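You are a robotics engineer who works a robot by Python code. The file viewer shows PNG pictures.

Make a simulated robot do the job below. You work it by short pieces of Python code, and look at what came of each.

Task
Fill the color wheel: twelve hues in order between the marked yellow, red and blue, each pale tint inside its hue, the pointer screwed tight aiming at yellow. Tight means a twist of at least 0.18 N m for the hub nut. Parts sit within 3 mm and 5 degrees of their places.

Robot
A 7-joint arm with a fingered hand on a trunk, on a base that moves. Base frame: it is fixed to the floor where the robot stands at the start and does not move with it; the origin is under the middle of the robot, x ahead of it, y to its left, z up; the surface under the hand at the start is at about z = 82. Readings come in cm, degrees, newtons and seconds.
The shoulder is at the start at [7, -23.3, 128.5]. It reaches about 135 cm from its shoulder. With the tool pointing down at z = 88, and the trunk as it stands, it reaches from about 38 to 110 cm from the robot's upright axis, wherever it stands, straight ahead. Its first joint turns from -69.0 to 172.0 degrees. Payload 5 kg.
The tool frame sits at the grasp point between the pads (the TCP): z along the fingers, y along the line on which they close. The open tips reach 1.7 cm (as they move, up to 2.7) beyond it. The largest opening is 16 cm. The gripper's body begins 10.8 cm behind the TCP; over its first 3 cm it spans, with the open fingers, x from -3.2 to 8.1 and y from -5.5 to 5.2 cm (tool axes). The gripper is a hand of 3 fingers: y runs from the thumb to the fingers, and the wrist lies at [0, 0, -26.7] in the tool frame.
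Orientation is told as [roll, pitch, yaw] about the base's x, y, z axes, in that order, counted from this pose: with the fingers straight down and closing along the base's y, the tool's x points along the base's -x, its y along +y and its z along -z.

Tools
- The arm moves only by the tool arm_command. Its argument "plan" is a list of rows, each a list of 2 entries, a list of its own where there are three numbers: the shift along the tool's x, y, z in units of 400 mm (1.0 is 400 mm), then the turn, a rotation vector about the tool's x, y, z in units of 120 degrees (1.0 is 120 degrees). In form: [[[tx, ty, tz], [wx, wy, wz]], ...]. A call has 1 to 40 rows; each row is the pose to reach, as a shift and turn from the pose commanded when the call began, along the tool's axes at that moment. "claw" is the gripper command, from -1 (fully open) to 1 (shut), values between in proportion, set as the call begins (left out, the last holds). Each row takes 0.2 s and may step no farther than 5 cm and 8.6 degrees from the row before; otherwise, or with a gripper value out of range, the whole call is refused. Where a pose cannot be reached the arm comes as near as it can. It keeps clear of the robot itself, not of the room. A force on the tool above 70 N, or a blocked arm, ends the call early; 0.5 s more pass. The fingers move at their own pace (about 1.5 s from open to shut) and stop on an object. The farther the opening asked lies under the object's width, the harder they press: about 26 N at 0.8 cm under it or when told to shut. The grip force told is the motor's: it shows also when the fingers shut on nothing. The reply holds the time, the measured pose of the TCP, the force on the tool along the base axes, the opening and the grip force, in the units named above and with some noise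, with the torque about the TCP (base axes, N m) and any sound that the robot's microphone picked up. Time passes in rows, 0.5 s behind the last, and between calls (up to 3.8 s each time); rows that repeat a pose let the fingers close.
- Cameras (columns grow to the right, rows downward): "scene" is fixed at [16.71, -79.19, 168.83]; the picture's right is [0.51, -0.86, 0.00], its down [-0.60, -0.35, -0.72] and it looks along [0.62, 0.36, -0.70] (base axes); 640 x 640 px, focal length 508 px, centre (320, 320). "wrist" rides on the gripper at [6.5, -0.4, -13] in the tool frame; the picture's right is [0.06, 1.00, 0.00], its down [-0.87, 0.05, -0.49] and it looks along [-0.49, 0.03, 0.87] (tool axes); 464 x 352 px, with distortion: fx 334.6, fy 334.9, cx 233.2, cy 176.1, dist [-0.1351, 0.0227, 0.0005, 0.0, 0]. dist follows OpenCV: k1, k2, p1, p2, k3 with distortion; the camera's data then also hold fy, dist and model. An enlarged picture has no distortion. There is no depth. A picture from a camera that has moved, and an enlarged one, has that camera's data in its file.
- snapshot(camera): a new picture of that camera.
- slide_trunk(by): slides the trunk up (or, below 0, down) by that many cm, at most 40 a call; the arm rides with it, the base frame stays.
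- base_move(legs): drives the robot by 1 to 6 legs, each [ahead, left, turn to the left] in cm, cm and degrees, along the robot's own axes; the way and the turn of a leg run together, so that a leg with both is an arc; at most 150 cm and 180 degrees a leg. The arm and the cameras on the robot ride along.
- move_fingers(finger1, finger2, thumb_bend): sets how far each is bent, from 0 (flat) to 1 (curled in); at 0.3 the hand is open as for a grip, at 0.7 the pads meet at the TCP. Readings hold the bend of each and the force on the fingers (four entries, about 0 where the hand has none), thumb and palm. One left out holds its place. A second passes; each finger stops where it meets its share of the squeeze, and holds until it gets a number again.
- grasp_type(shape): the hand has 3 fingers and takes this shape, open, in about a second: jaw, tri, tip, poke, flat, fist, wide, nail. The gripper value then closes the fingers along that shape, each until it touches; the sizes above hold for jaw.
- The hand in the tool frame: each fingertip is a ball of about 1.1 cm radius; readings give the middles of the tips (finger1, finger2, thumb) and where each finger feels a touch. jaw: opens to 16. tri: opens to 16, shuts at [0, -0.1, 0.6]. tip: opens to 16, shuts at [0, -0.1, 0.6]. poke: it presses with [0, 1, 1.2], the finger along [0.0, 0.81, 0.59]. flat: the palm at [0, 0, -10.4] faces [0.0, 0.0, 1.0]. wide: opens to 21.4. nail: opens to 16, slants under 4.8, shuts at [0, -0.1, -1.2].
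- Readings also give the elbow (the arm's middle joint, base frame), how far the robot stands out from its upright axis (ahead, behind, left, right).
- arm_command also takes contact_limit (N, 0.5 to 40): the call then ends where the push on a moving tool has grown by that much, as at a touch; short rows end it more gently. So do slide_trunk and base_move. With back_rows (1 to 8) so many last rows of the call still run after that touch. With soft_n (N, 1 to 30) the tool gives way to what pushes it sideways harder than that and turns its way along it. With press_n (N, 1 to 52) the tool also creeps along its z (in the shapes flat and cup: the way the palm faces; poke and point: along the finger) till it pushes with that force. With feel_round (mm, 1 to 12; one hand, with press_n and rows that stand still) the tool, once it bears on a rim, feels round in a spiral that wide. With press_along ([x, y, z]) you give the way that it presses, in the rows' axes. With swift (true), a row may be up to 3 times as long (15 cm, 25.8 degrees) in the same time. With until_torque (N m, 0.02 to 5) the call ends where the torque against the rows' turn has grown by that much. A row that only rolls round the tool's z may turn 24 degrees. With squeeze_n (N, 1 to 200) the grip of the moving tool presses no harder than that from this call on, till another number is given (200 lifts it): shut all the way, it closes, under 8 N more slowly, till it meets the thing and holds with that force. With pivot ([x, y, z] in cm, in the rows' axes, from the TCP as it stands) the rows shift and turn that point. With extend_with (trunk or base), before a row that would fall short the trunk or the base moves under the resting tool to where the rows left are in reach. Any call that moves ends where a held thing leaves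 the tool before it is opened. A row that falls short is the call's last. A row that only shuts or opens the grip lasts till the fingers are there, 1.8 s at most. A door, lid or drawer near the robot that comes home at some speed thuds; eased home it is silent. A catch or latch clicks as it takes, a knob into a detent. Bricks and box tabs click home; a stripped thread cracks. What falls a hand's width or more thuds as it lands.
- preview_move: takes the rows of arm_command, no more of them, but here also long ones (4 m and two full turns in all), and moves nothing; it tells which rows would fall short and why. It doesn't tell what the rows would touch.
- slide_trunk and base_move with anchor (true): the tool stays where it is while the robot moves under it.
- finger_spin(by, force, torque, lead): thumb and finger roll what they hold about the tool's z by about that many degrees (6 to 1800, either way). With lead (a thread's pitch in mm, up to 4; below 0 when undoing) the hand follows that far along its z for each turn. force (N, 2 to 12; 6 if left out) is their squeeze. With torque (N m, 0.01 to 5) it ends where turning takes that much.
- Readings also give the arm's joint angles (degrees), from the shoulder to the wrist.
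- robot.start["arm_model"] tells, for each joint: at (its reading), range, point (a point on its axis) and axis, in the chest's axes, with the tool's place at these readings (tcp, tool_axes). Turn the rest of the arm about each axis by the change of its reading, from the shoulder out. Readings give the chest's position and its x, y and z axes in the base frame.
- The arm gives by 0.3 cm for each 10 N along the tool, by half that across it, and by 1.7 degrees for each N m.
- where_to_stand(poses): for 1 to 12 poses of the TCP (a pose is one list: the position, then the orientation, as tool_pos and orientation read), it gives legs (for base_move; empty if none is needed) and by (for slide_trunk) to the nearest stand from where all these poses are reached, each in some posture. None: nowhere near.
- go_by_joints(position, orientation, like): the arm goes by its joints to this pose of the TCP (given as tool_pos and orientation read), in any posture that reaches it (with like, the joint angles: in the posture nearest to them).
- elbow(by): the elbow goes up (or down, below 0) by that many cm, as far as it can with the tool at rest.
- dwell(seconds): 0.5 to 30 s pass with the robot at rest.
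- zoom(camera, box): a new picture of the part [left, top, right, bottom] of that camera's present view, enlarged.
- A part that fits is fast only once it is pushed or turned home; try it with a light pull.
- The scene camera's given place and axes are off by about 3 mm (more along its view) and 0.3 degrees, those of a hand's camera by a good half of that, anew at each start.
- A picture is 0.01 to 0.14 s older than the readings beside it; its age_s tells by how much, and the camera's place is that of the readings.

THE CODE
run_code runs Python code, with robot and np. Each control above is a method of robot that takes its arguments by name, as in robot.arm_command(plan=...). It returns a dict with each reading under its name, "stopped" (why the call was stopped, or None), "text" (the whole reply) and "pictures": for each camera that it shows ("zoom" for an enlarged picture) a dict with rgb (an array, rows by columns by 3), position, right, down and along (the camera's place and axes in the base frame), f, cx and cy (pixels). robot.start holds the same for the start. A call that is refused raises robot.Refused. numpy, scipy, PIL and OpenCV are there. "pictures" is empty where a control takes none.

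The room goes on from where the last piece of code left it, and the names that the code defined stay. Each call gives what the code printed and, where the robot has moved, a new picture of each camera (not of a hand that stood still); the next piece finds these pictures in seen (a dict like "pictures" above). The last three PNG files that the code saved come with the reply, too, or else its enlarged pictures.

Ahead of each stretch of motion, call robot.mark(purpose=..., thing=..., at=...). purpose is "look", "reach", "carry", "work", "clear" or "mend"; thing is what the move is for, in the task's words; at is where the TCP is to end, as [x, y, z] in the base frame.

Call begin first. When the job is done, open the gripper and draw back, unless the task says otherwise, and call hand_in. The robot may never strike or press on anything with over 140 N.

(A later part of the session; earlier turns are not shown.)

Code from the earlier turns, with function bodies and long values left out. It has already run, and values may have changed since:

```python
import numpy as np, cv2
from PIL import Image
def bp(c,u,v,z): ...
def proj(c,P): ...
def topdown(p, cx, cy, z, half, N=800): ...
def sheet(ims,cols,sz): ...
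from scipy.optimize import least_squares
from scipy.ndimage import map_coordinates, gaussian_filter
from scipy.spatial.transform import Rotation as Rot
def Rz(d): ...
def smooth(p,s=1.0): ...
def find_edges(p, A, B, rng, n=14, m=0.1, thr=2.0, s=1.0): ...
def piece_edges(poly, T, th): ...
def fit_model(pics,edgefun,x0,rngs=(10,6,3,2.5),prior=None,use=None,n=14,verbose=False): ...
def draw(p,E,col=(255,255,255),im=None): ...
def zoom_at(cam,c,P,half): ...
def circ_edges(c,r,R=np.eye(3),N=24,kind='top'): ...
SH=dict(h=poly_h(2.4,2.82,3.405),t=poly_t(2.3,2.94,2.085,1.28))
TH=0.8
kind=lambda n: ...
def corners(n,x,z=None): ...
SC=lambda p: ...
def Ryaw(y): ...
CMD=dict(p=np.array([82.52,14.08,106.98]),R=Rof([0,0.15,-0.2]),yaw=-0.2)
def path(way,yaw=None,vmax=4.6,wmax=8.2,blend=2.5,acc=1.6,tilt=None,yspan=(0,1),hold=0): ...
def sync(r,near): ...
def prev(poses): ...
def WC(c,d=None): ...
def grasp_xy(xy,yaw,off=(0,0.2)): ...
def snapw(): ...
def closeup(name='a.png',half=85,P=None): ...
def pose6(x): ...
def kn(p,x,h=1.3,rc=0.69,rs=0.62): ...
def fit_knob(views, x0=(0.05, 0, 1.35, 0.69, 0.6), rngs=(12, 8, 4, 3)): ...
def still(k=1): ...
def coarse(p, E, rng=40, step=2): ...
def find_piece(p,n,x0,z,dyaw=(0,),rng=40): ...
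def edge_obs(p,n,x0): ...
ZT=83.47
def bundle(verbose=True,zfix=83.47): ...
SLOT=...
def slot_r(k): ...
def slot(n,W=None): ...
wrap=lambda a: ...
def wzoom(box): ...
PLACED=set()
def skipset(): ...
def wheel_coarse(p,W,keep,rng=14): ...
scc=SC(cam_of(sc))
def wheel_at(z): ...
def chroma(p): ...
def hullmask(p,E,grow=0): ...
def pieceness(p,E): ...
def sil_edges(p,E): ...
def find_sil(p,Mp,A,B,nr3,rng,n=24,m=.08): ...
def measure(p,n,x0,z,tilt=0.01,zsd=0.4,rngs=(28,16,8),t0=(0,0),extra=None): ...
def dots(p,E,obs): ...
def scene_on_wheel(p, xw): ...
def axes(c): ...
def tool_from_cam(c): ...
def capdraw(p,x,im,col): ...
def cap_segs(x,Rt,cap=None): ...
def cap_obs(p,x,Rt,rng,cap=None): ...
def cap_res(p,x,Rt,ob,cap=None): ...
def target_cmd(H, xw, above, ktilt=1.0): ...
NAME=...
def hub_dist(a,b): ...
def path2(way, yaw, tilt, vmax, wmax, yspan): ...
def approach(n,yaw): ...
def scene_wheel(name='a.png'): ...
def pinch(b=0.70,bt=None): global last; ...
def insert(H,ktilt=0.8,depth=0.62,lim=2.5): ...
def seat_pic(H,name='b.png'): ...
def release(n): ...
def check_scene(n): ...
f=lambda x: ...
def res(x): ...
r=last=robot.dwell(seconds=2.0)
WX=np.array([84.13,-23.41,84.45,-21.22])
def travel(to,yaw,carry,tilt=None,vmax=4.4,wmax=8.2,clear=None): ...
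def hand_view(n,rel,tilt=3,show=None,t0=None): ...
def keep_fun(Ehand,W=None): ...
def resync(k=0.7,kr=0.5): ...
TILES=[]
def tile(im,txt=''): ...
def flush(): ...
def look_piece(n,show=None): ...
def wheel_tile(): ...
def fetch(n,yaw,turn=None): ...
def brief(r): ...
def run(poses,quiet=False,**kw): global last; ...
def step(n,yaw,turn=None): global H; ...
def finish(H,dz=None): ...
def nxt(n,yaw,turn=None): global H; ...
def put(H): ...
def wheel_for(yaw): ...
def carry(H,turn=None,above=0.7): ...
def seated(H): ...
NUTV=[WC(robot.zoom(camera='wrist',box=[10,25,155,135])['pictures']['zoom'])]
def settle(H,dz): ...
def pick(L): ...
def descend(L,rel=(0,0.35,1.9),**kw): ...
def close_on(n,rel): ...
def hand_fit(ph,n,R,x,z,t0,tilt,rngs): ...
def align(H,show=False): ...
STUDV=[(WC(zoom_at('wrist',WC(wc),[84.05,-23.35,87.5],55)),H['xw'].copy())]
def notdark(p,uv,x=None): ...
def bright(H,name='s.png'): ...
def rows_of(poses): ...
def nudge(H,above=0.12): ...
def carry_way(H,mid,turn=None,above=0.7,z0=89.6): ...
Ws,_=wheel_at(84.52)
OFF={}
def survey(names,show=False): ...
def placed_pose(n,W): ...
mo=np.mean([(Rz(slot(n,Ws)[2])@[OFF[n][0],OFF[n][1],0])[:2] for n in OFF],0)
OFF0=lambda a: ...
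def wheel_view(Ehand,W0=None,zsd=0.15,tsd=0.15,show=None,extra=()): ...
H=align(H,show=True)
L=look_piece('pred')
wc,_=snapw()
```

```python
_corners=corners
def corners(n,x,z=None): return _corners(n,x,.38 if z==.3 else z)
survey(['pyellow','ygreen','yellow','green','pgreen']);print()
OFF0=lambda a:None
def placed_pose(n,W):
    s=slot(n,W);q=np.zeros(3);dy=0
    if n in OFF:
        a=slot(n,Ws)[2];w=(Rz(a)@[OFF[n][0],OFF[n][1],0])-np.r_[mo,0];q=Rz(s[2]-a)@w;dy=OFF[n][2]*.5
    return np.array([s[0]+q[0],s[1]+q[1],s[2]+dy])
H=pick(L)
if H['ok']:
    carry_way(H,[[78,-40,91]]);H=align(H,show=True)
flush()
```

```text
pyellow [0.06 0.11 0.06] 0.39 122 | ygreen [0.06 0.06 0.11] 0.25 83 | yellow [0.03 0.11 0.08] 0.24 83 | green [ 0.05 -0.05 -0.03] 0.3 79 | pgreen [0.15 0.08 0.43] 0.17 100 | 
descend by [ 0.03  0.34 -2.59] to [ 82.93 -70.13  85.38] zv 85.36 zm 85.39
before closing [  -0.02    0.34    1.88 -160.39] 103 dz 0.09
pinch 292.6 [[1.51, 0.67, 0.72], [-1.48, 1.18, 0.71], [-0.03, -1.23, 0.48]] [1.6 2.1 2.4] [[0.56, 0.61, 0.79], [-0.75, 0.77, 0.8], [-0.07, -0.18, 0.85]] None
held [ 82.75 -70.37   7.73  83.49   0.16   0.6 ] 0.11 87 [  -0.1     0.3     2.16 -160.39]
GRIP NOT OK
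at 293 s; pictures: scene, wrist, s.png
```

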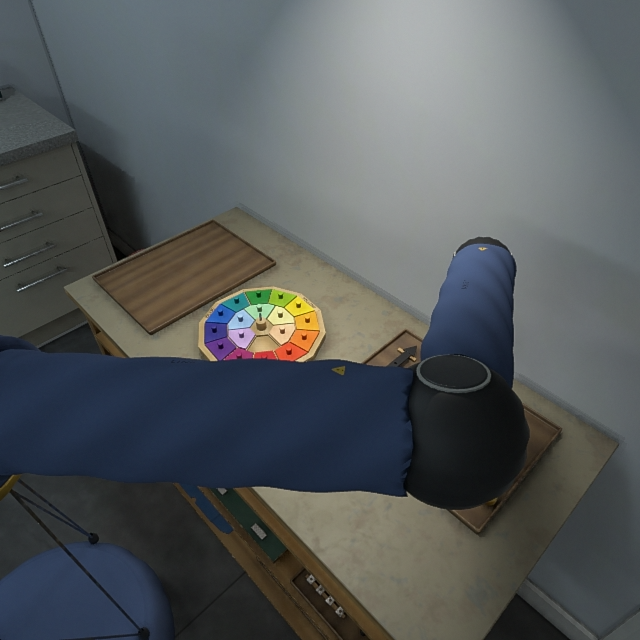

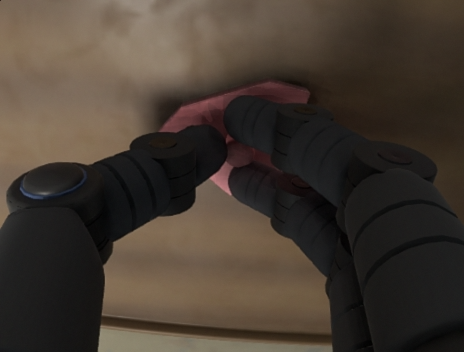

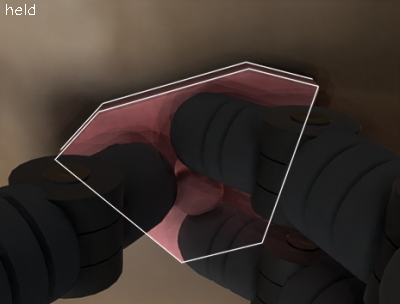

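```python
robot.mark(purpose='mend',thing=NAME['pred'],at=[float(a) for a in CMD['p']-[0,0,.18]])
d=CMD['R']@np.array([H['rel'][0]*.7,H['rel'][1]-0.33,0])+[0,0,-.18]
r=run([(CMD['p']+d*a,CMD['R'],CMD['yaw']) for a in (0,0,.5,1.)],claw=0.8,squeeze_n=10,quiet=True)
H=close_on('pred',[0,.33,1.97,H['rel'][3]])
if H['ok']:
    carry_way(H,[[78,-40,91]]);H=align(H,show=True)
flush()
```

```text
pinch 295.4 [[1.55, 1.2, 0.71], [-1.47, 1.04, 0.67], [0.03, -1.12, 0.54]] [2.1 1.8 3.2] [[0.71, 0.82, 0.73], [-0.63, 0.81, 0.64], [-0.14, -0.56, 1.15]] None
held [ 82.86 -70.75   7.55  83.52  -0.14   0.59] 0.19 91 [   0.01    0.47    1.95 -160.56]
GRIP NOT OK
at 295 s; pictures: scene, wrist, s.png
```

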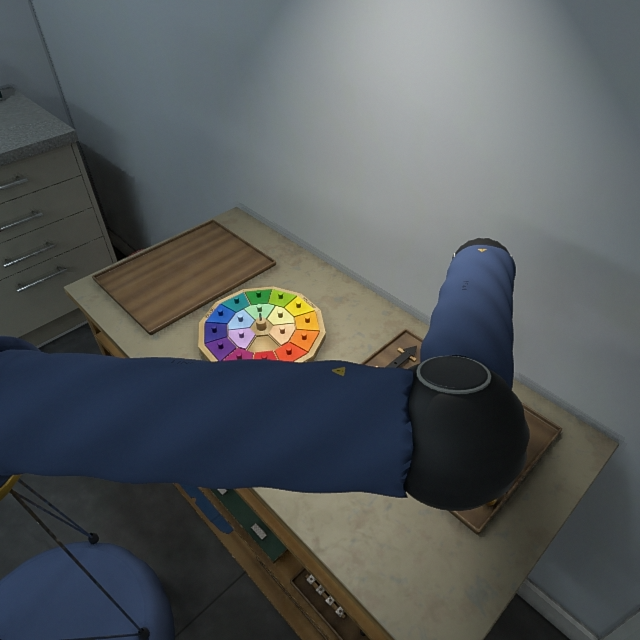

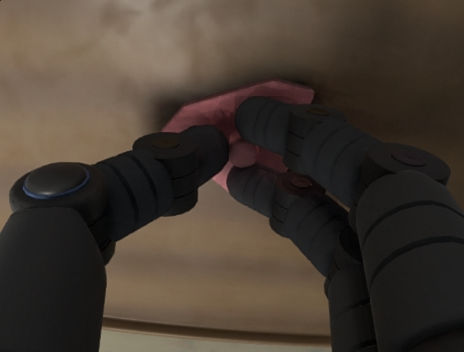

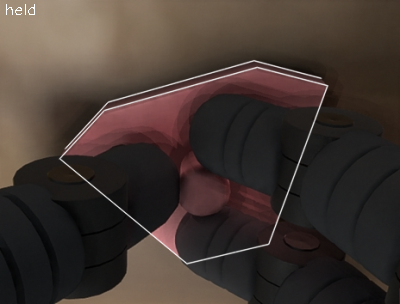

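```python
carry_way(H,[[78,-40,91]]);H=align(H,show=True);flush()
```

```text
pred 24 rows every row is in reach yaw 19.3 hub 5.6
t 300.7 pos [80.18, -27.26, 87.86] F [0.3, 0.3, -0.3] q [ 105.   47. -117.  118.  -72.    2.   49.] stop 
    ['touch: [[0.73, 0.77, 0.66], [-0.58, 0.88, 0.63], [0.02, -0.08, 0.57]]']
   [[1.55, 1.2, 0.71], [-1.48, 0.98, 0.63], [0.03, -1.12, 0.54]] [2.0, 1.7, 0.0, 0.0, 1.9, 0.1]
hand [  79.98  -26.78 -139.86   86.01    2.55   -0.91] 0.14 115 [  -0.      0.51    1.9  -159.24] [115, 115, 115, 115, 115]
wheel [ 84.17 -23.39  84.45 -21.18  -0.07   0.04] 0.48 219 0 | off [0.1  0.05] 1.32 top above rim 1.56
at 301 s; pictures: scene, wrist, a.png, s.png
```

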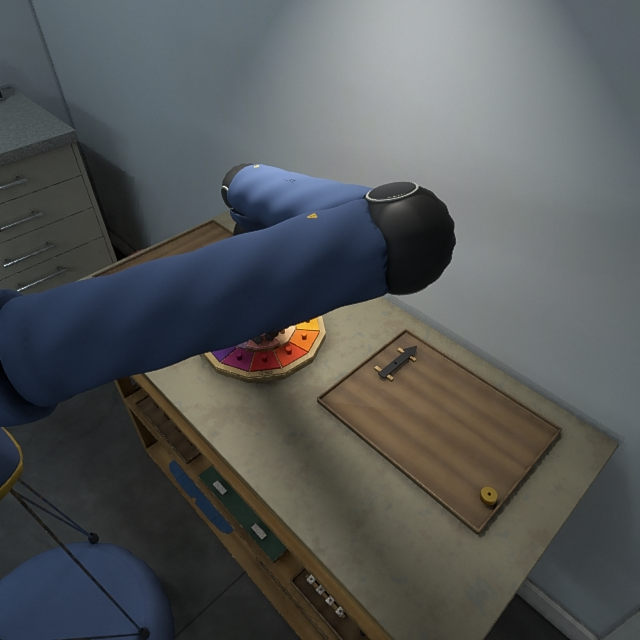

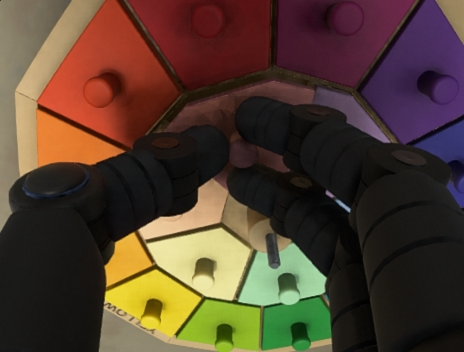

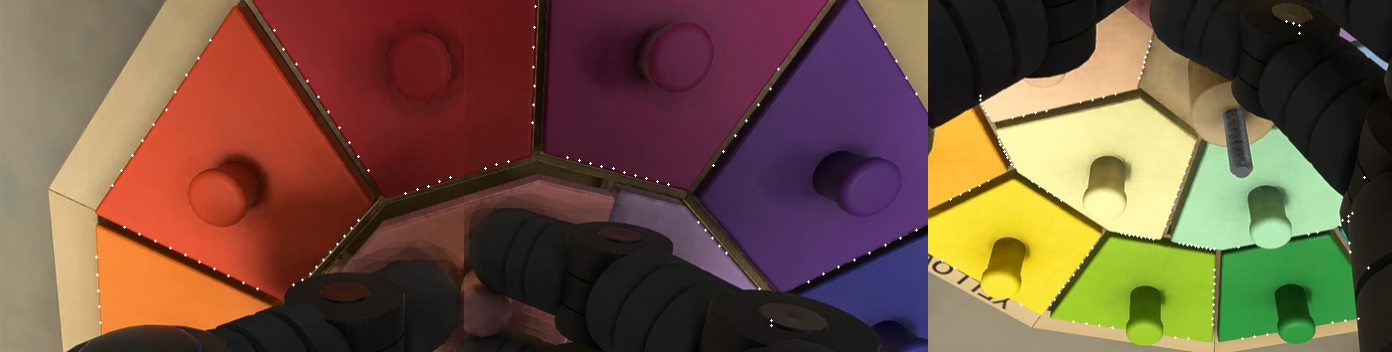

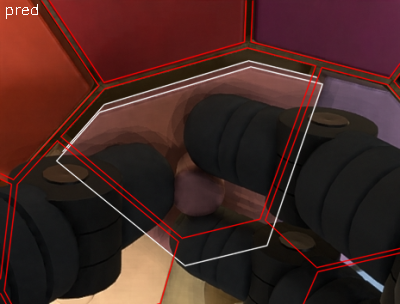

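```python
H=put(H);flush()
PZ=SC(robot.zoom(camera='scene',box=[365,332,427,394])['pictures']['zoom'])
NZ=SC(robot.zoom(camera='scene',box=[467,475,511,519])['pictures']['zoom'])
P=bp(scc,396,363,83.9);print(P)
Image.fromarray(np.hstack([PZ['rgb'],topdown(PZ,P[0],P[1],83.9,8,640)])).save('a.png')
Image.fromarray(np.hstack([cv2.resize(NZ['rgb'],(352,352)),STUDV[0][0]['rgb'][:352],STUDV[2][0]['rgb'][:352]])).save('b.png')
```

```text
insert: shift [-0.09  0.01 -0.45] yaw -1.32 tilt [-2.1  0.8 -0. ] end z 86.56
t 302.7 pos [80.1, -27.36, 86.62] F [-1.9, 0.0, 2.1] q [ 105.   46. -118.  117.  -72.    1.   51.] stop stopped in row 6: the force on the tool changed by
    ['touch: [[0.67, 0.81, 0.64], [-1.1, 0.81, 0.86], [-0.11, -0.27, 0.92]]']
   [2.5, 2.5, 0.0, 0.0, 2.3, 0.0]
hand [  80.02  -26.95 -141.28   84.72   -0.61   -0.33] 0.23 73 [  -0.04    0.53    1.96 -159.33] [73, 71, 67, 66, 53]
wheel [ 84.23 -23.46  84.48 -21.18  -0.06   0.04] 0.51 180 0 | off [ 0.07 -0.04] -0.09 top above rim 0.24
seated? True
[ 90.609 -55.524  83.9  ]
at 303 s; pictures: scene, wrist, s.png, a.png, b.png
```

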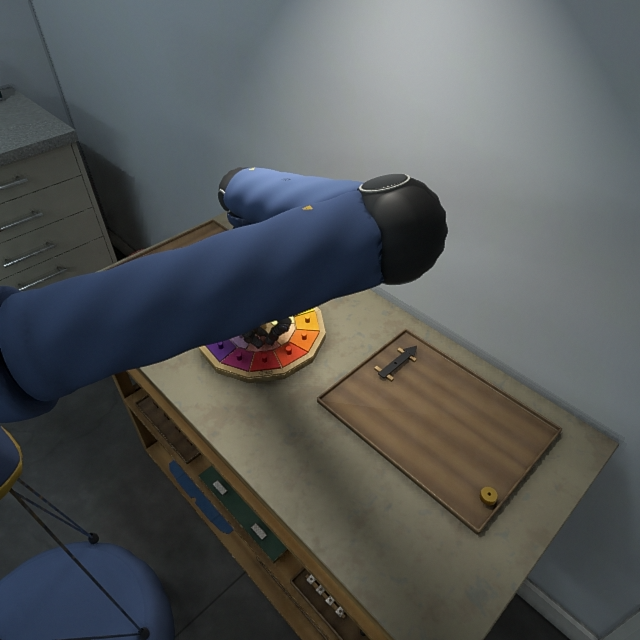

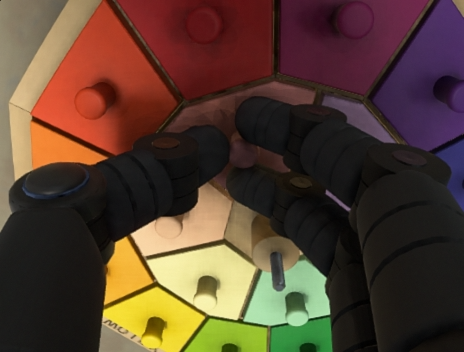

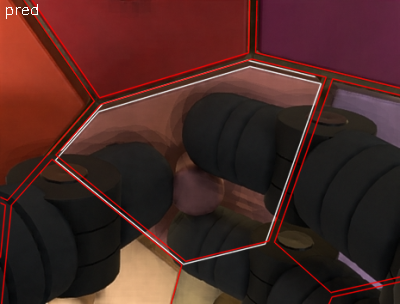

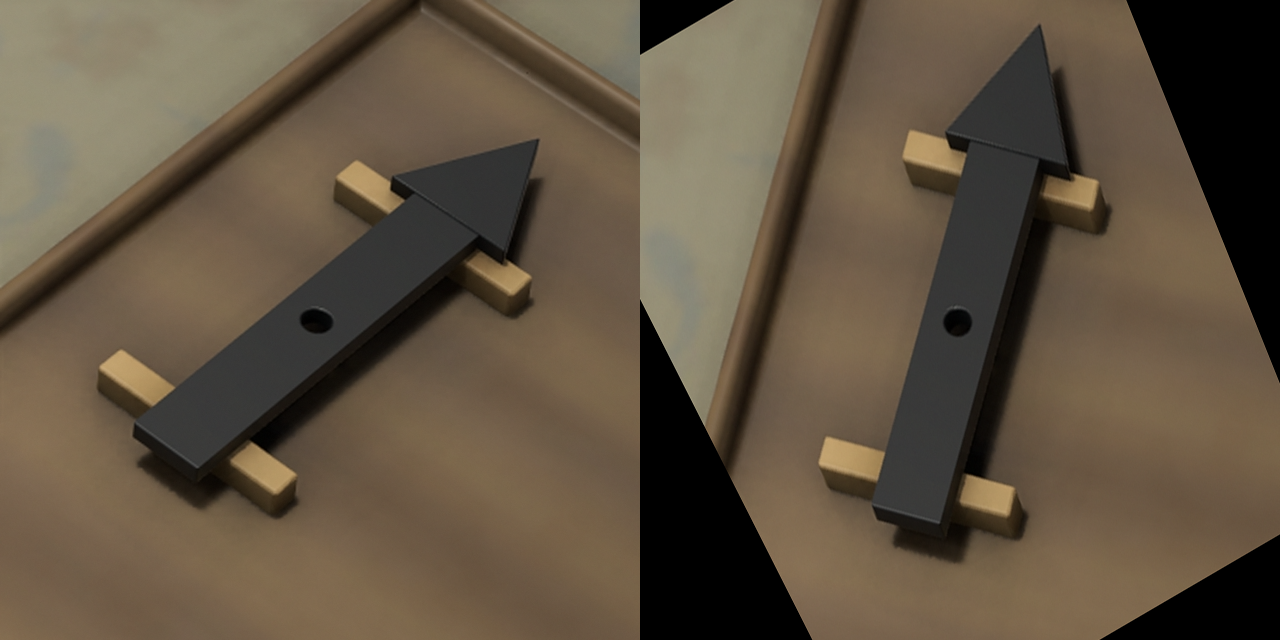

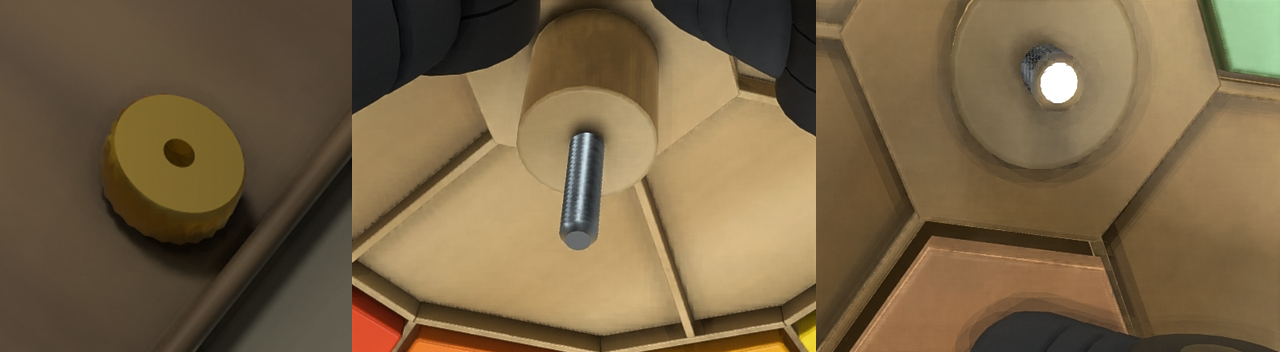

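```python
ZF=ZT-TH
def ptr_poly(g):
    t,w,nk,hw,tip=g
    return np.array([[-t,-w],[nk,-w],[nk,-hw],[tip,0],[nk,hw],[nk,w],[-t,w]])
def box(l,w): return np.array([[l,-w],[l,w],[-l,w],[-l,-w]])
# heights from vertical edges in the close-up: rests and pointer
def vheight(p,top,bot,zb):
    B=bp(p,*bot,zb);hs=np.linspace(0,2,401);d=[np.linalg.norm(proj(p,B+[0,0,h])-top) for h in hs];return hs[np.argmin(d)],min(d)
Image.fromarray(cv2.resize(np.clip(255*(PZ['rgb'][380:540,110:320]/255.)**.6,0,255).astype(np.uint8),None,fx=4,fy=4,interpolation=cv2.INTER_CUBIC)).save('a.png')
f=lambda x:piece_edges(ptr_poly(x[3:8]),(Rz(x[2]),np.array([x[0],x[1],83.97])),x[8])+circ_edges(np.array([x[0],x[1],83.97]),x[9],N=10)
x,e,m=fit_model([PZ],f,[90.53,-55.45,-15.5,4.87,.89,4.45,1.55,7.68,.5,.35],rngs=(5,3,2.5),n=10);print(x,e,m);PT0=x
Image.fromarray(draw(PZ,f(x))[110:530,80:580]).save('b.png')
# nut
P=bp(NZ,177*640/352,153*640/352,84.1);print(P)
def nut_edges(p,c,r,h):
    E=circ_edges(c,r,N=20)
    return E+[e for e in circ_edges(c-[0,0,h],r,N=20,kind='bot')]
for p in (NZ,NUTV[0]):
    Q=bp(p,177*640/352,153*640/352,84.1) if p is NZ else bp(p,191*464/400,168*352/304,84.1)
    f=lambda x:nut_edges(p,np.array([x[0],x[1],ZF+x[3]]),x[2],x[3])+circ_edges(np.array([x[0],x[1],ZF+x[3]]),x[4],N=10)
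    x,e,m=fit_model([p],f,[Q[0],Q[1],1.55,1.45,.33],rngs=(12,6,3),n=2);print('nut',x,e,m);tile(draw(p,f(x))[:486] if p is NZ else draw(p,f(x)))
p,xw=STUDV[0];tile(p['rgb'][110:270,125:335]);flush()
for z in (87,89.1): print(z,proj(p,[xw[0],xw[1],z+xw[2]-84.52]))
```

```text
[ 90.482 -55.491 -15.394   4.982   0.893   4.5     1.589   7.791   0.444   0.335] 0.15392933450037682 208
[ 70.368 -82.77   84.1  ]
nut [ 70.375 -82.81    1.394   1.461   0.323] 0.15140536170929325 76
nut [ 69.724 -82.778   1.413   1.523   0.331] 0.27118202243083406 71
87 [234.827 146.936]
89.1 [225.703 238.887]
at 303 s; pictures: a.png, b.png, s.png
```

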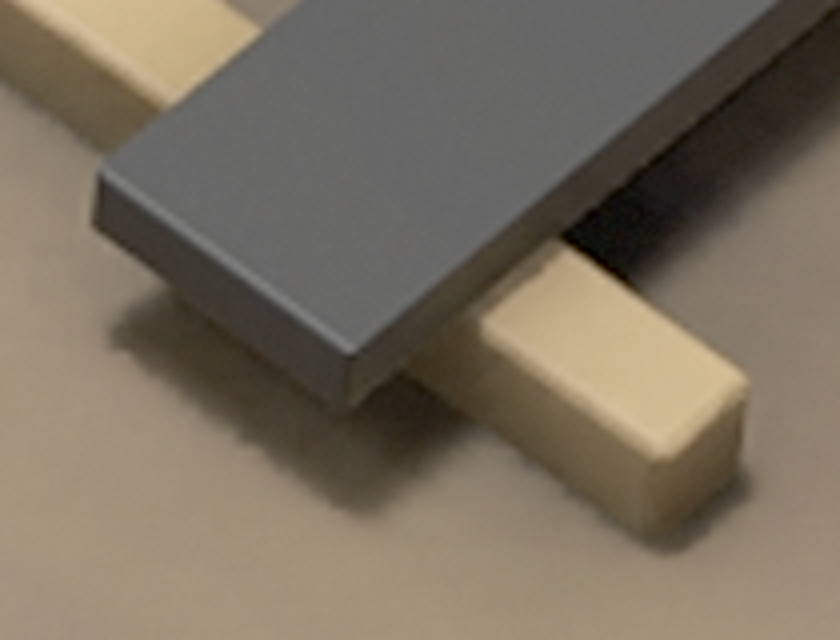

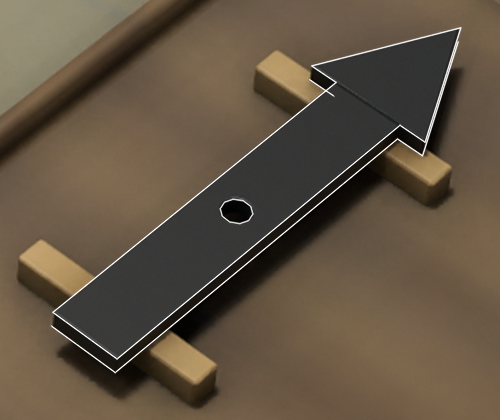

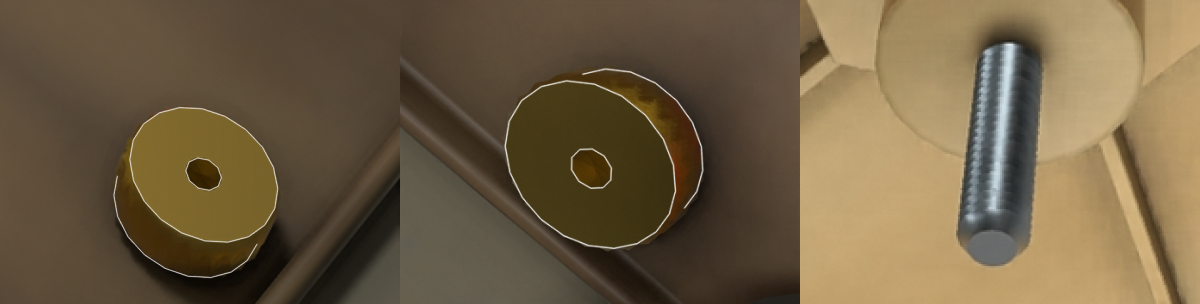

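```python
PG=PT0[3:8].copy();PTH=0.47;RH=0.335
def ptr_edges(x,full=False):
    R_,t_=pose6(x);t,w,nk,hw,tip=PG;segs=[((-t,w),(-t,-w)),((-t,-w),(-2.6,-w)),((-2.6,w),(-t,w)),((nk,-hw),(tip,0)),((tip,0),(nk,hw))]
    if full: segs+=[((-2.6,-w),(3.0,-w)),((3.0,w),(-2.6,w))]
    E=[]
    for a,b in segs:
        A=R_@[*a,0]+t_;B=R_@[*b,0]+t_;nr=np.cross(B-A,R_[:,2]);nr/=np.linalg.norm(nr)
        E+=[(A,B,'top',nr),(A-R_[:,2]*PTH,B-R_[:,2]*PTH,'bot',nr)]
    return E
def ptr_fit(pics,x0,zsd=.15,tilt=.3,rngs=(22,14,8,4,3),hole=True):
    x0=np.array(x0,float);x=x0.copy()
    for rng in rngs:
        E=ptr_edges(x);obs=[];hob=[]
        for p in pics:
            p.setdefault('_k',np.clip(1.25-(lambda a:(a[...,0]-a[...,2])/(a.sum(-1)+30)*14+np.clip(a.max(-1)-75,0,None)/45)(cv2.GaussianBlur(p['rgb'].astype(np.float32),(0,0),1.)),0,1))
            for ei,c in sil_edges(p,E):
                A,B,_,nr=E[ei]
                if rng>4:
                    im=p['_k'];q=dict(p);q['_dark']=np.zeros(im.shape,np.uint8);M=find_sil(q,im,A,B,nr,rng,n=12,m=.12)
                else: M=find_edges(p,A,B,rng,n=12,m=.12,thr=1.5)
                if len(M): obs.append((p,ei,M))
            if hole and rng<=4:
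                R_,t_=pose6(x)
                for i,(A,B,_,_) in enumerate(circ_edges(t_,RH,R_,N=14)):
                    M=find_edges(p,A,B,rng,n=1,m=.5,thr=1.2)
                    if len(M): hob.append((p,i,M))
        def raw(x):
            E=ptr_edges(x);R_,t_=pose6(x);Cc=circ_edges(t_,RH,R_,N=14)
            return np.concatenate([((proj(p,E[ei][0]+(E[ei][1]-E[ei][0])*M[:,:1])-M[:,1:3])*M[:,3:5]).sum(1) for p,ei,M in obs]+[((proj(p,(Cc[i][0]+Cc[i][1])/2)-M[:,1:3])*M[:,3:5]).sum(1) for p,i,M in hob])
        def res(x):
            r=raw(x);s=max(.7,rng/5);return np.r_[np.sign(r)*s*np.sqrt(np.log1p((r/s)**2)),np.array([(x[3]-x0[3])/zsd,(x[4]-x0[4])/tilt,(x[5]-x0[5])/tilt])*max(1,rng/4),(x[:3]-x0[:3])*[.3,.3,.03]]
        x=least_squares(res,x).x
    r=raw(x)
    for p in pics:
        im=np.clip(255*(p['rgb']/255.)**.6,0,255).astype(np.uint8);R_,t_=pose6(x)
        draw(p,ptr_edges(x),(255,0,0),im)
        for q,ei,M in obs+hob:
            if q is p:
                for a in M: cv2.circle(im,(int(a[1]),int(a[2])),1,(0,255,0),-1)
        cv2.drawMarker(im,tuple(int(a) for a in proj(p,t_)),(255,255,0),cv2.MARKER_CROSS,7);p['_im']=im
    return x,np.median(abs(r)),len(r)
def ptr_view(x0,**kw):
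    wc,_=snapw();wc=WC(wc);R_,t_=pose6(x0);R,t=tool_from_cam(wc)
    pics=[WC(zoom_at('wrist',wc,t_+R_[:,0]*d,72)) for d in (-2.3,4.2)]
    x,e,m=ptr_fit(pics,x0,**kw);rel=np.r_[R.T@(x[[0,1,3]]-t),wrap(x[2]-CMD['yaw'])]
    print('pointer',x.round(2),round(e,2),m,'rel',rel.round(2),'t-cmd',(t-CMD['p']).round(2))
    Image.fromarray(np.hstack([p['_im'][:352] for p in pics])).save('a.png')
    return dict(x=x,R=R,t=t,rel=rel,e=e,m=m)
release('pred')
PX=np.array([90.35,-55.5,-15.4,83.9,0,0]);g=grasp_xy(PX,-15.4,(0,-0.07))
ps=travel([g[0],g[1],87.0],-15.4,False);print(len(ps),prev(ps).split('\n')[0])
robot.mark(purpose='reach',thing='pointer',at=[float(g[0]),float(g[1]),84.55])
r=run(ps[:4]+ps[4:],claw=0.70);resync();print(r['fingertips'])
V=ptr_view(PX,zsd=.3,tilt=.1);wheel_tile();flush()
```

```text
released pred [[1.54, 2.11, 0.59], [-1.56, 2.11, 0.53], [-0.03, -2.16, 0.44]] [0.0, 0.0, 0.1, 0.0, 0.1, 0.0] [-0.5, 0.4, -0.3] None
13 every row is in reach
t 307.1 pos [90.38, -55.58, 86.98] F [0.8, -0.4, 0.2] q [ 108.   59. -124.   92.  -72.    8.   47.] stop 
[[1.51, 2.34, 0.6], [-1.52, 2.33, 0.56], [-0.02, -2.46, 0.48]]
pointer [ 90.34 -55.58 -15.39  83.72  -0.    -0.  ] 0.19 82 rel [0.07 0.05 3.29 0.03] t-cmd [ 0.02 -0.07  0.02]
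at 307 s; pictures: scene, wrist, a.png, s.png
```

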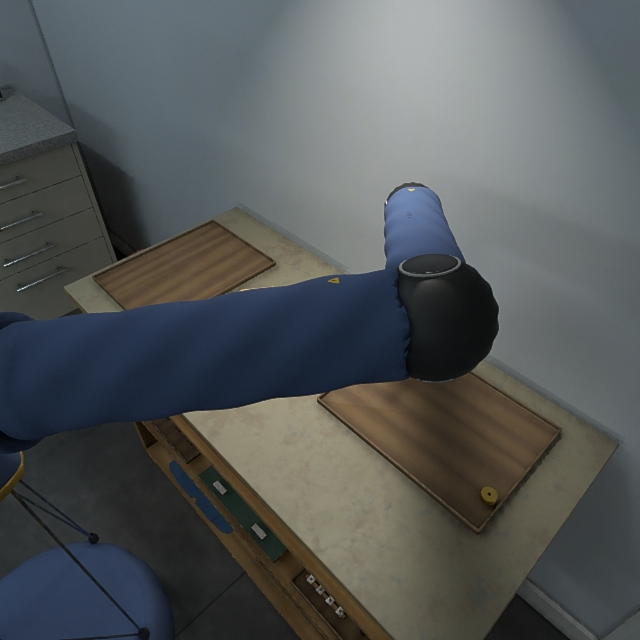

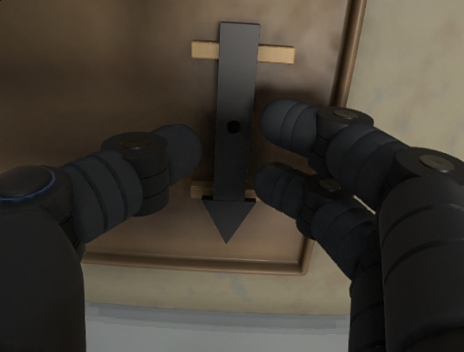

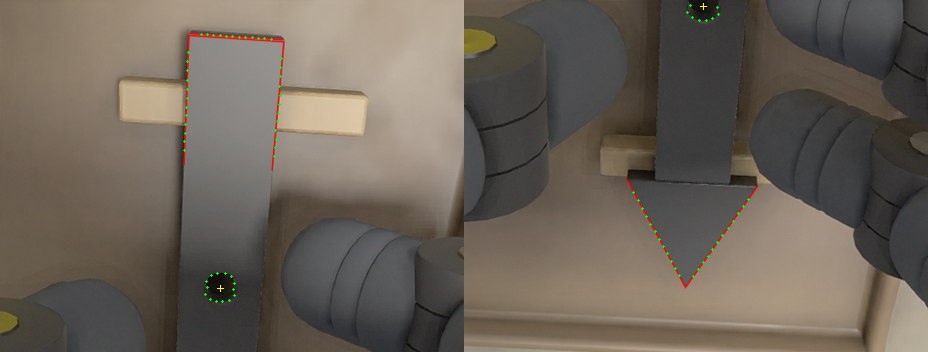

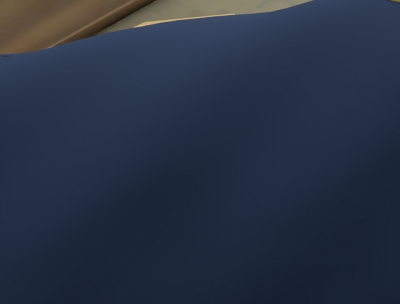

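```python
import inspect
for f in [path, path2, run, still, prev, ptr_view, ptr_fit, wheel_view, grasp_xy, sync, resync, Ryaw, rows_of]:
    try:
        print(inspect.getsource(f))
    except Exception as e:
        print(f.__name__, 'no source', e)
print(CMD)
print({k:v for k,v in last.items() if k not in('pictures','text')})
p=snapw()
from PIL import Image
Image.fromarray(p['rgb']).resize((928,704)).save('a.png')
```

```text
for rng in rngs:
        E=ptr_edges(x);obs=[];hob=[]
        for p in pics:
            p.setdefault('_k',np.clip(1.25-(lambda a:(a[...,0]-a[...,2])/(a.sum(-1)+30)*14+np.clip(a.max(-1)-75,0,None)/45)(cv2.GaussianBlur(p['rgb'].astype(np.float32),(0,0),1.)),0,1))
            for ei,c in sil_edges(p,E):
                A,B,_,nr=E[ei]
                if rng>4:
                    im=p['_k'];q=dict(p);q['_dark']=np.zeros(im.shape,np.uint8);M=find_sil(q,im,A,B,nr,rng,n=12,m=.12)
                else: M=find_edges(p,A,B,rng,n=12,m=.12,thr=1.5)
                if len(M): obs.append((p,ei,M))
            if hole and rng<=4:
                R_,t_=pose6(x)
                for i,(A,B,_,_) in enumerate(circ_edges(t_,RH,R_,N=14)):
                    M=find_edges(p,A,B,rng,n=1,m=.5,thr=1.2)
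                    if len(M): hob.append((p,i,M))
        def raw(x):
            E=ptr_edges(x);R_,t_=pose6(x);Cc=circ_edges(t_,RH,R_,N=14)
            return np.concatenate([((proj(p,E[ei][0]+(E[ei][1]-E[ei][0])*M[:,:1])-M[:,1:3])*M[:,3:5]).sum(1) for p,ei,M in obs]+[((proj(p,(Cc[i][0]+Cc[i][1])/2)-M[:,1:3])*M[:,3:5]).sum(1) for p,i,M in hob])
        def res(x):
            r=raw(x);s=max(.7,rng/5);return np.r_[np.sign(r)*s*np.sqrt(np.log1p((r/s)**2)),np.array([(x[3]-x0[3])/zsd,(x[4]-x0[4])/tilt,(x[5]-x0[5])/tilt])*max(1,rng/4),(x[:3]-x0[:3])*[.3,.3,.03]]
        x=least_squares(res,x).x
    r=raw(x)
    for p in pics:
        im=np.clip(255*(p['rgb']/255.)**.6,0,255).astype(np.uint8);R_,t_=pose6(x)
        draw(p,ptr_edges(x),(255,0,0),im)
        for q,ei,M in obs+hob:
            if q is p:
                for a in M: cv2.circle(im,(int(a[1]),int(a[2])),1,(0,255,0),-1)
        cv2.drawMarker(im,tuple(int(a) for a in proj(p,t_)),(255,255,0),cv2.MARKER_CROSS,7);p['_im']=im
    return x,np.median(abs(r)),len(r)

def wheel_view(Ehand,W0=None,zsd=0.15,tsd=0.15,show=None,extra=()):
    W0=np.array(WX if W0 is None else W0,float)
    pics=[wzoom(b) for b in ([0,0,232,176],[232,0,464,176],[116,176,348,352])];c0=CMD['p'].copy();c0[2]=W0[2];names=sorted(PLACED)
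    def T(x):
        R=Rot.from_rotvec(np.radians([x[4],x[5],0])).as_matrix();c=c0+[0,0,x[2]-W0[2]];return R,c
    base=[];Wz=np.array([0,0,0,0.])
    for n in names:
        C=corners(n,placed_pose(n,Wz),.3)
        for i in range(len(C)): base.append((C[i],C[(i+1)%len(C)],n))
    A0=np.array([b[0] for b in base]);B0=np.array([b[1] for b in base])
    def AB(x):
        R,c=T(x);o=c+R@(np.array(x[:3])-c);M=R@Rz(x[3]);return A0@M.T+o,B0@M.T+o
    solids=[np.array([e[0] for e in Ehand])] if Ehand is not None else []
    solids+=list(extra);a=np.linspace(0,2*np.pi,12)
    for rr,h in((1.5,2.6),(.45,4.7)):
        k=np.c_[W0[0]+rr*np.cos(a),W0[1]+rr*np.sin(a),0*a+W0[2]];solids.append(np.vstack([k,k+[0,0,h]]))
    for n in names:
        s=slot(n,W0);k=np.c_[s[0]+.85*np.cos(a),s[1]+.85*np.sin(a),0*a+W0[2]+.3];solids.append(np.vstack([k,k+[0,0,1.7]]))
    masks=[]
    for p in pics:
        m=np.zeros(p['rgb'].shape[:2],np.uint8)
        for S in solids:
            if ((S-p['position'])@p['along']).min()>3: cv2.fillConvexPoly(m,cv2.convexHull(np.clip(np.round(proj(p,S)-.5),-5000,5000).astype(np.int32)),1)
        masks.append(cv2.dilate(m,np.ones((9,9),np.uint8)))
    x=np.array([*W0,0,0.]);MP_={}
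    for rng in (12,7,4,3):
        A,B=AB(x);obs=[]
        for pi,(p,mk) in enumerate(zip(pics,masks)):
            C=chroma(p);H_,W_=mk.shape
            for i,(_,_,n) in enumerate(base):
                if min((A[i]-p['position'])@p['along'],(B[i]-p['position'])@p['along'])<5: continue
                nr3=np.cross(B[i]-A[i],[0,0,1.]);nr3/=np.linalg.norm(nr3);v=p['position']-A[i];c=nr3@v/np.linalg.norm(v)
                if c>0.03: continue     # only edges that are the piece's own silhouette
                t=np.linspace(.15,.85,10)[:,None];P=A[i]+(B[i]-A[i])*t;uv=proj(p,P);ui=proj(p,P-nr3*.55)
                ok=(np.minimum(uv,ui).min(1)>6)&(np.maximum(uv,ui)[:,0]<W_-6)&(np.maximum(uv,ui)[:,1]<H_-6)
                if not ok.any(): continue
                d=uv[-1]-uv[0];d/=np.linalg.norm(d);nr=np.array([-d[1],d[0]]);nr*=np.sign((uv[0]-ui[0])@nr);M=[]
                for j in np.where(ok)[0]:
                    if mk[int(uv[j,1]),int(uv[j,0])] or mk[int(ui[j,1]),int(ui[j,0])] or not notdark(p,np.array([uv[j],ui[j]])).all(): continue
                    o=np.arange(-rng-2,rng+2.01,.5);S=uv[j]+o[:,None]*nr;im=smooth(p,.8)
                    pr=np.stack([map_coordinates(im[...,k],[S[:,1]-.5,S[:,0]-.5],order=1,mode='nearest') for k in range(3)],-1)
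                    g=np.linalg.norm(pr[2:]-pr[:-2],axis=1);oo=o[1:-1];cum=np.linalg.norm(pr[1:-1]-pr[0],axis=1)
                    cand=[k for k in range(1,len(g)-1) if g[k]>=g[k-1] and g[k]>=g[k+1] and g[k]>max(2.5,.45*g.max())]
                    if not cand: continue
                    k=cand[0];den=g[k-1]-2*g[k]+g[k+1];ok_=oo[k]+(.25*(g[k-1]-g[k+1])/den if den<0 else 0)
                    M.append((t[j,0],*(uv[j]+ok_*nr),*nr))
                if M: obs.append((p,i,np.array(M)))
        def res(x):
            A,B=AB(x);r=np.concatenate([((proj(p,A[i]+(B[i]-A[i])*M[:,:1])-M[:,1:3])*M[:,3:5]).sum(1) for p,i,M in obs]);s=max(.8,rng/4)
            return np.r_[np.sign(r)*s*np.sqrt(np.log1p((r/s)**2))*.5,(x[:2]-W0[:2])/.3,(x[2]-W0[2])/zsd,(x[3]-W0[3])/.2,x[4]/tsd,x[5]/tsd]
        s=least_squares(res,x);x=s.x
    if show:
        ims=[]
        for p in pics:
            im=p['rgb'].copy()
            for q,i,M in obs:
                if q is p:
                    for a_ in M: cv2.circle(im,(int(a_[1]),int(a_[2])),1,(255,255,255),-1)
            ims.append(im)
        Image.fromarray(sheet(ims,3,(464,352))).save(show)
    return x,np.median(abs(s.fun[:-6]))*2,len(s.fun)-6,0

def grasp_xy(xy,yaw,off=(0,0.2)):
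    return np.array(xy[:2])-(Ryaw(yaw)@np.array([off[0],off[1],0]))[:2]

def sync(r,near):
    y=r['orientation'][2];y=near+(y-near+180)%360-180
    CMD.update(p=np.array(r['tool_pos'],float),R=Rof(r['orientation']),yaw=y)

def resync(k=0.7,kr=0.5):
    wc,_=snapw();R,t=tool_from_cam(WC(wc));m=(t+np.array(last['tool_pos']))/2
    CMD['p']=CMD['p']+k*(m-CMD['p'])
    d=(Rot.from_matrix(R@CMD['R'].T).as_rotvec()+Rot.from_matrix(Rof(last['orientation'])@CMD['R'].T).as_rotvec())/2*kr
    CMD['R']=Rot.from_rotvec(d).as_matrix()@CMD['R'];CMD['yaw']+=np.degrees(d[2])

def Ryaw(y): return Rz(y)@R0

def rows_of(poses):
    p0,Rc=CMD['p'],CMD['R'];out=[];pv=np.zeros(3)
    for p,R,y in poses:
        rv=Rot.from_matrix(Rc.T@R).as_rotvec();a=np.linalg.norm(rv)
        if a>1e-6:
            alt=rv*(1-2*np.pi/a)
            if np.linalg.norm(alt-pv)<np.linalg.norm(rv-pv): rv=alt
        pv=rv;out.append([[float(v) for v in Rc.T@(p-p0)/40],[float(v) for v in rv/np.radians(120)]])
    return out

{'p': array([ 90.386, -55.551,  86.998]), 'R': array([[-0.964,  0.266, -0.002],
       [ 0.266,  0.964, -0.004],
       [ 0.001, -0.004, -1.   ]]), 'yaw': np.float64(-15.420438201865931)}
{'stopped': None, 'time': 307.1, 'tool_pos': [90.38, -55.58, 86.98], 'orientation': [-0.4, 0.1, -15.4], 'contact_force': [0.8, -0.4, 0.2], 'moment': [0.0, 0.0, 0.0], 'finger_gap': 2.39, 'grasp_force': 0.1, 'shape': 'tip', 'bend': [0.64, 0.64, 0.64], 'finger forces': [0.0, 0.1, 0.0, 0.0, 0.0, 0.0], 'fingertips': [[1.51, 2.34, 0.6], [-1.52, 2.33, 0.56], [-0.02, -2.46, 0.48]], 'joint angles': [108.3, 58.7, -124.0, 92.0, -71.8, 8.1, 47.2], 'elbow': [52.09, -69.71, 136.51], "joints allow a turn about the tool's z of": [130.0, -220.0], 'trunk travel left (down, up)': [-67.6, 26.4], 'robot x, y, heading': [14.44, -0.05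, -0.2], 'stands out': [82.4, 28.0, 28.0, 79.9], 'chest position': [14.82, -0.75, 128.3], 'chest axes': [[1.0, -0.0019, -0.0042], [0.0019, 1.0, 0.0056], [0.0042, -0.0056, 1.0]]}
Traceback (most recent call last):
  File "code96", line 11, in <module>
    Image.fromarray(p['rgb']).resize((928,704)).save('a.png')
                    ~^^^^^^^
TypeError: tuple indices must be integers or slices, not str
at 307 s; pictures: none, as the robot has not moved
```

```python
p,_=snapw()
Image.fromarray(p['rgb']).resize((928,704)).save('a.png')
```

```text
at 307 s; pictures: a.png
```

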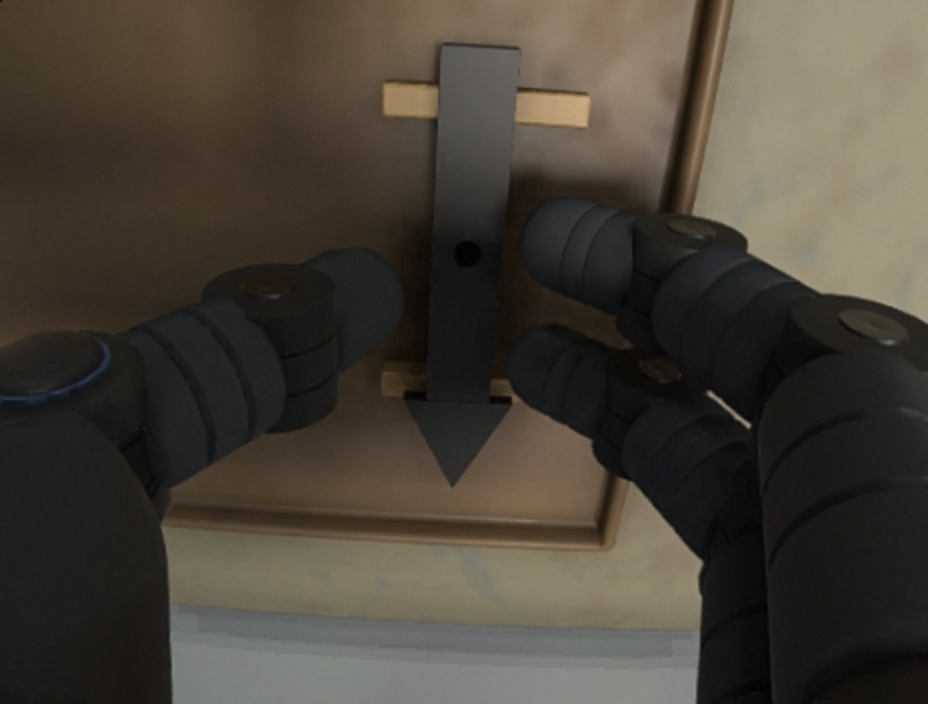

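```python
print(V['x'],V['rel'])
g=CMD['p']+CMD['R']@np.array([0.05,0.10,0]);
robot.mark(purpose='reach',thing='pointer',at=[float(g[0]),float(g[1]),84.55])
R_=CMD['R'];y_=CMD['yaw']
zs=[86.3,85.6,85.1,84.85,84.7,84.6,84.5,84.4,84.3]
poses=[(np.array([g[0],g[1],z]),R_,y_) for z in zs]
r=run(poses,contact_limit=2.0)
V2=ptr_view(V['x'])
```

```text
[ 90.344 -55.581 -15.386  83.723  -0.     -0.003] [0.067 0.054 3.292 0.035]
t 309.8 pos [90.23, -55.36, 84.22] F [-1.3, 0.5, 0.6] q [ 106.   58. -124.   92.  -70.    7.   47.] stop stopped in row 9: the force on the tool changed by
    ['touch: [[1.52, 2.14, 1.74], [-1.48, 2.09, 1.88], -]']
pointer [ 90.46 -55.53 -15.39  83.72  -0.04  -0.16] 0.21 79 rel [-0.05 -0.12  0.64  0.01] t-cmd [ 0.21 -0.04  0.15]
at 310 s; pictures: scene, wrist, a.png
```

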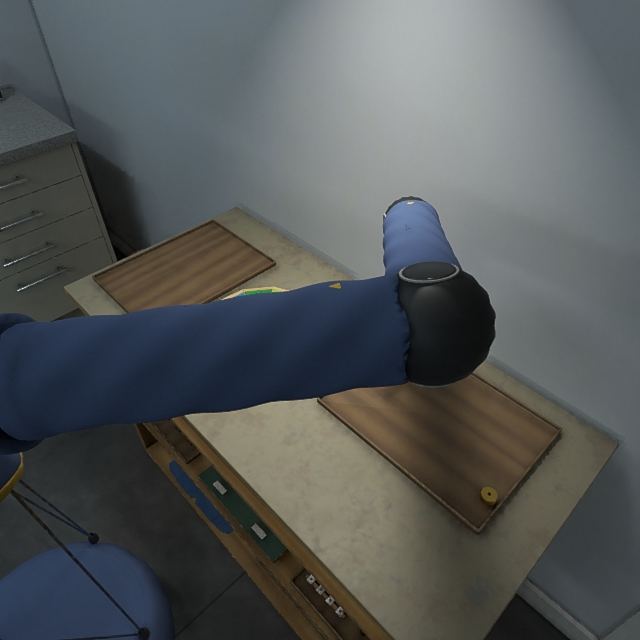

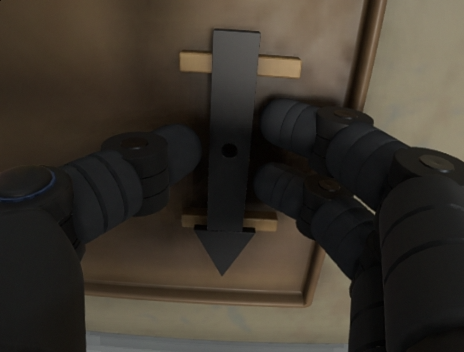

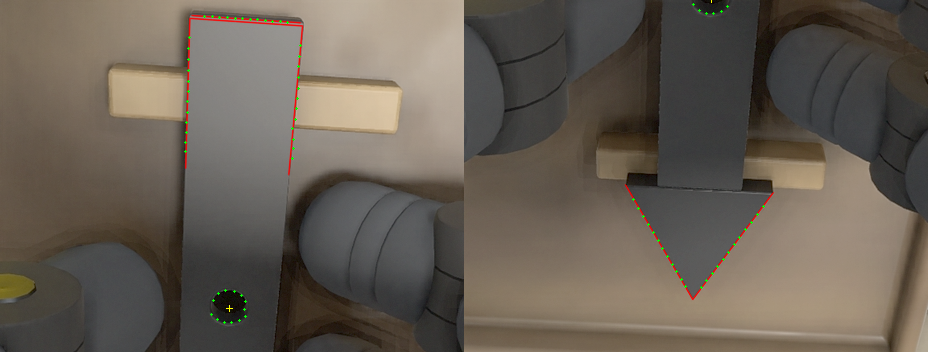

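```python
print(last['text'])
q=CMD['p']+np.array([0,0,0.06])
r=run([(q,CMD['R'],CMD['yaw'])]*4,claw=1.0,squeeze_n=5)
print(r['finger_gap'],r['grasp_force'],r['finger forces'],r['fingertips'],r['contact_force'])
V3=ptr_view(V2['x'])
```

```text
time: 309.8
tool_pos: [90.23, -55.36, 84.22]
orientation: [-0.4, 0.1, -15.4]
contact_force: [-1.3, 0.5, 0.6]
moment: [-0.01, -0.01, 0.0]
finger_gap: 2.4
grasp_force: 0.0
shape: tip
bend: [0.64, 0.64, 0.64]
finger forces: [0.6, 0.3, 0.0, 0.0, 0.2, 0.0]
fingertips: [[1.53, 2.2, 0.66], [-1.6, 2.17, 0.58], [-0.02, -2.46, 0.48]]
touch: [[1.52, 2.14, 1.74], [-1.48, 2.09, 1.88], -]
joint angles: [105.9, 58.5, -123.8, 91.5, -69.8, 7.0, 47.2]
elbow: [52.63, -69.72, 135.1]
joints allow a turn about the tool's z of: [130.0, -220.0]
trunk travel left (down, up): [-67.4, 26.6]
robot x, y, heading: [14.44, -0.05, -0.2]
stands out: [82.4, 28.0, 28.0, 79.8]
chest position: [14.8, -0.73, 128.3]
chest axes: [[1.0, -0.0017, -0.0041], [0.0017, 1.0, 0.0055], [0.0041, -0.0055, 1.0]]
stopped in row 9: the force on the tool changed by as much as was asked; the commanded pose now lies on the row's line, as far along as the tool got
t 311.0 pos [90.19, -55.36, 84.24] F [0.8, 0.3, 0.4] q [ 106.   58. -124.   92.  -70.    7.   47.] stop 
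    ['mean force: [-0.09, -0.09, 0.44]', 'touch: [[1.47, 0.89, 0.61], [-1.47, 0.86, 0.62], [-0.01, -0.92, 0.46]]']
1.55 5.1 [2.6, 2.6, 0.0, 0.1, 5.2, 0.1] [[1.55, 1.82, 0.56], [-1.48, 1.68, 0.56], [-0.01, -1.89, 0.52]] [0.8, 0.3, 0.4]
pointer [ 90.43 -55.55 -15.34  83.77  -0.11  -0.25] 0.26 78 rel [-0.07 -0.14  0.62  0.06] t-cmd [ 0.17 -0.03  0.11]
at 311 s; pictures: scene, wrist, a.png
```

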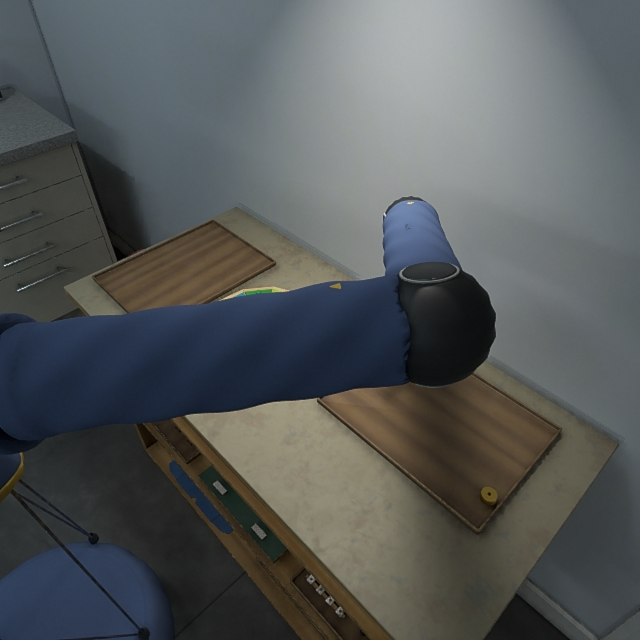

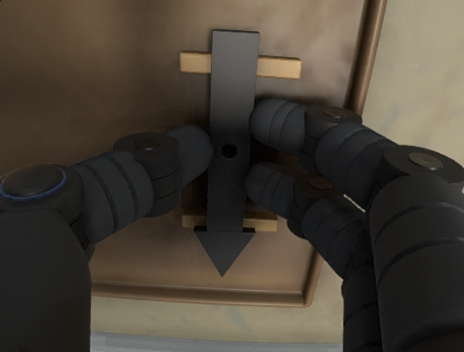

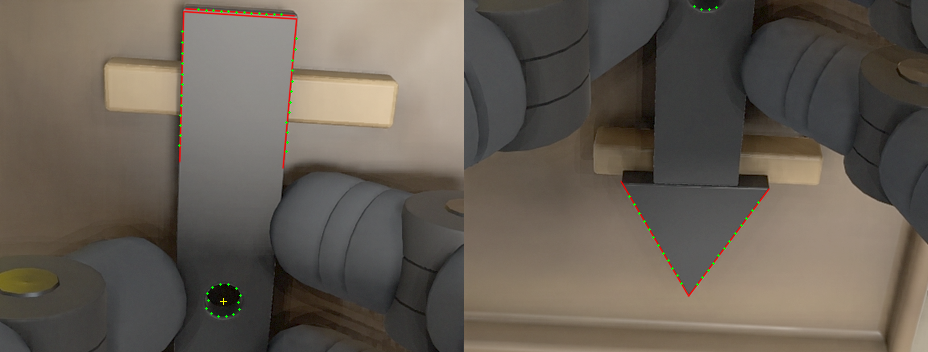

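```python
robot.mark(purpose='carry',thing='pointer',at=[84.13,-23.41,88.3])
p0=CMD['p'].copy()
poses=[(p0+[0,0,dz],CMD['R'],CMD['yaw']) for dz in (0.3,0.9,1.7,2.4,2.8)]
r=run(poses)
print(r['finger_gap'],r['grasp_force'],r['finger forces'],r['fingertips'],r['contact_force'])
x0=V3['x'].copy();x0[3]+=2.8
V4=ptr_view(x0,tilt=5.,zsd=.3)
```

```text
t 312.3 pos [90.3, -55.48, 87.34] F [0.4, 0.9, -0.5] q [ 108.   59. -123.   92.  -72.    8.   47.] stop 
    ['touch: [[1.56, 0.82, 0.6], [-1.48, 0.9, 0.63], [0.0, -0.9, 0.62]]']
1.41 4.8 [2.4, 2.4, 0.0, 0.0, 4.9, 0.0] [[1.55, 1.82, 0.56], [-1.48, 1.68, 0.56], [-0.01, -1.89, 0.52]] [0.4, 0.9, -0.5]
pointer [ 90.43 -55.48 -15.35  87.04   0.78   0.4 ] 0.17 82 rel [ 0.02 -0.16  0.5   0.05] t-cmd [0.26 0.03 0.45]
at 312 s; pictures: scene, wrist, a.png
```

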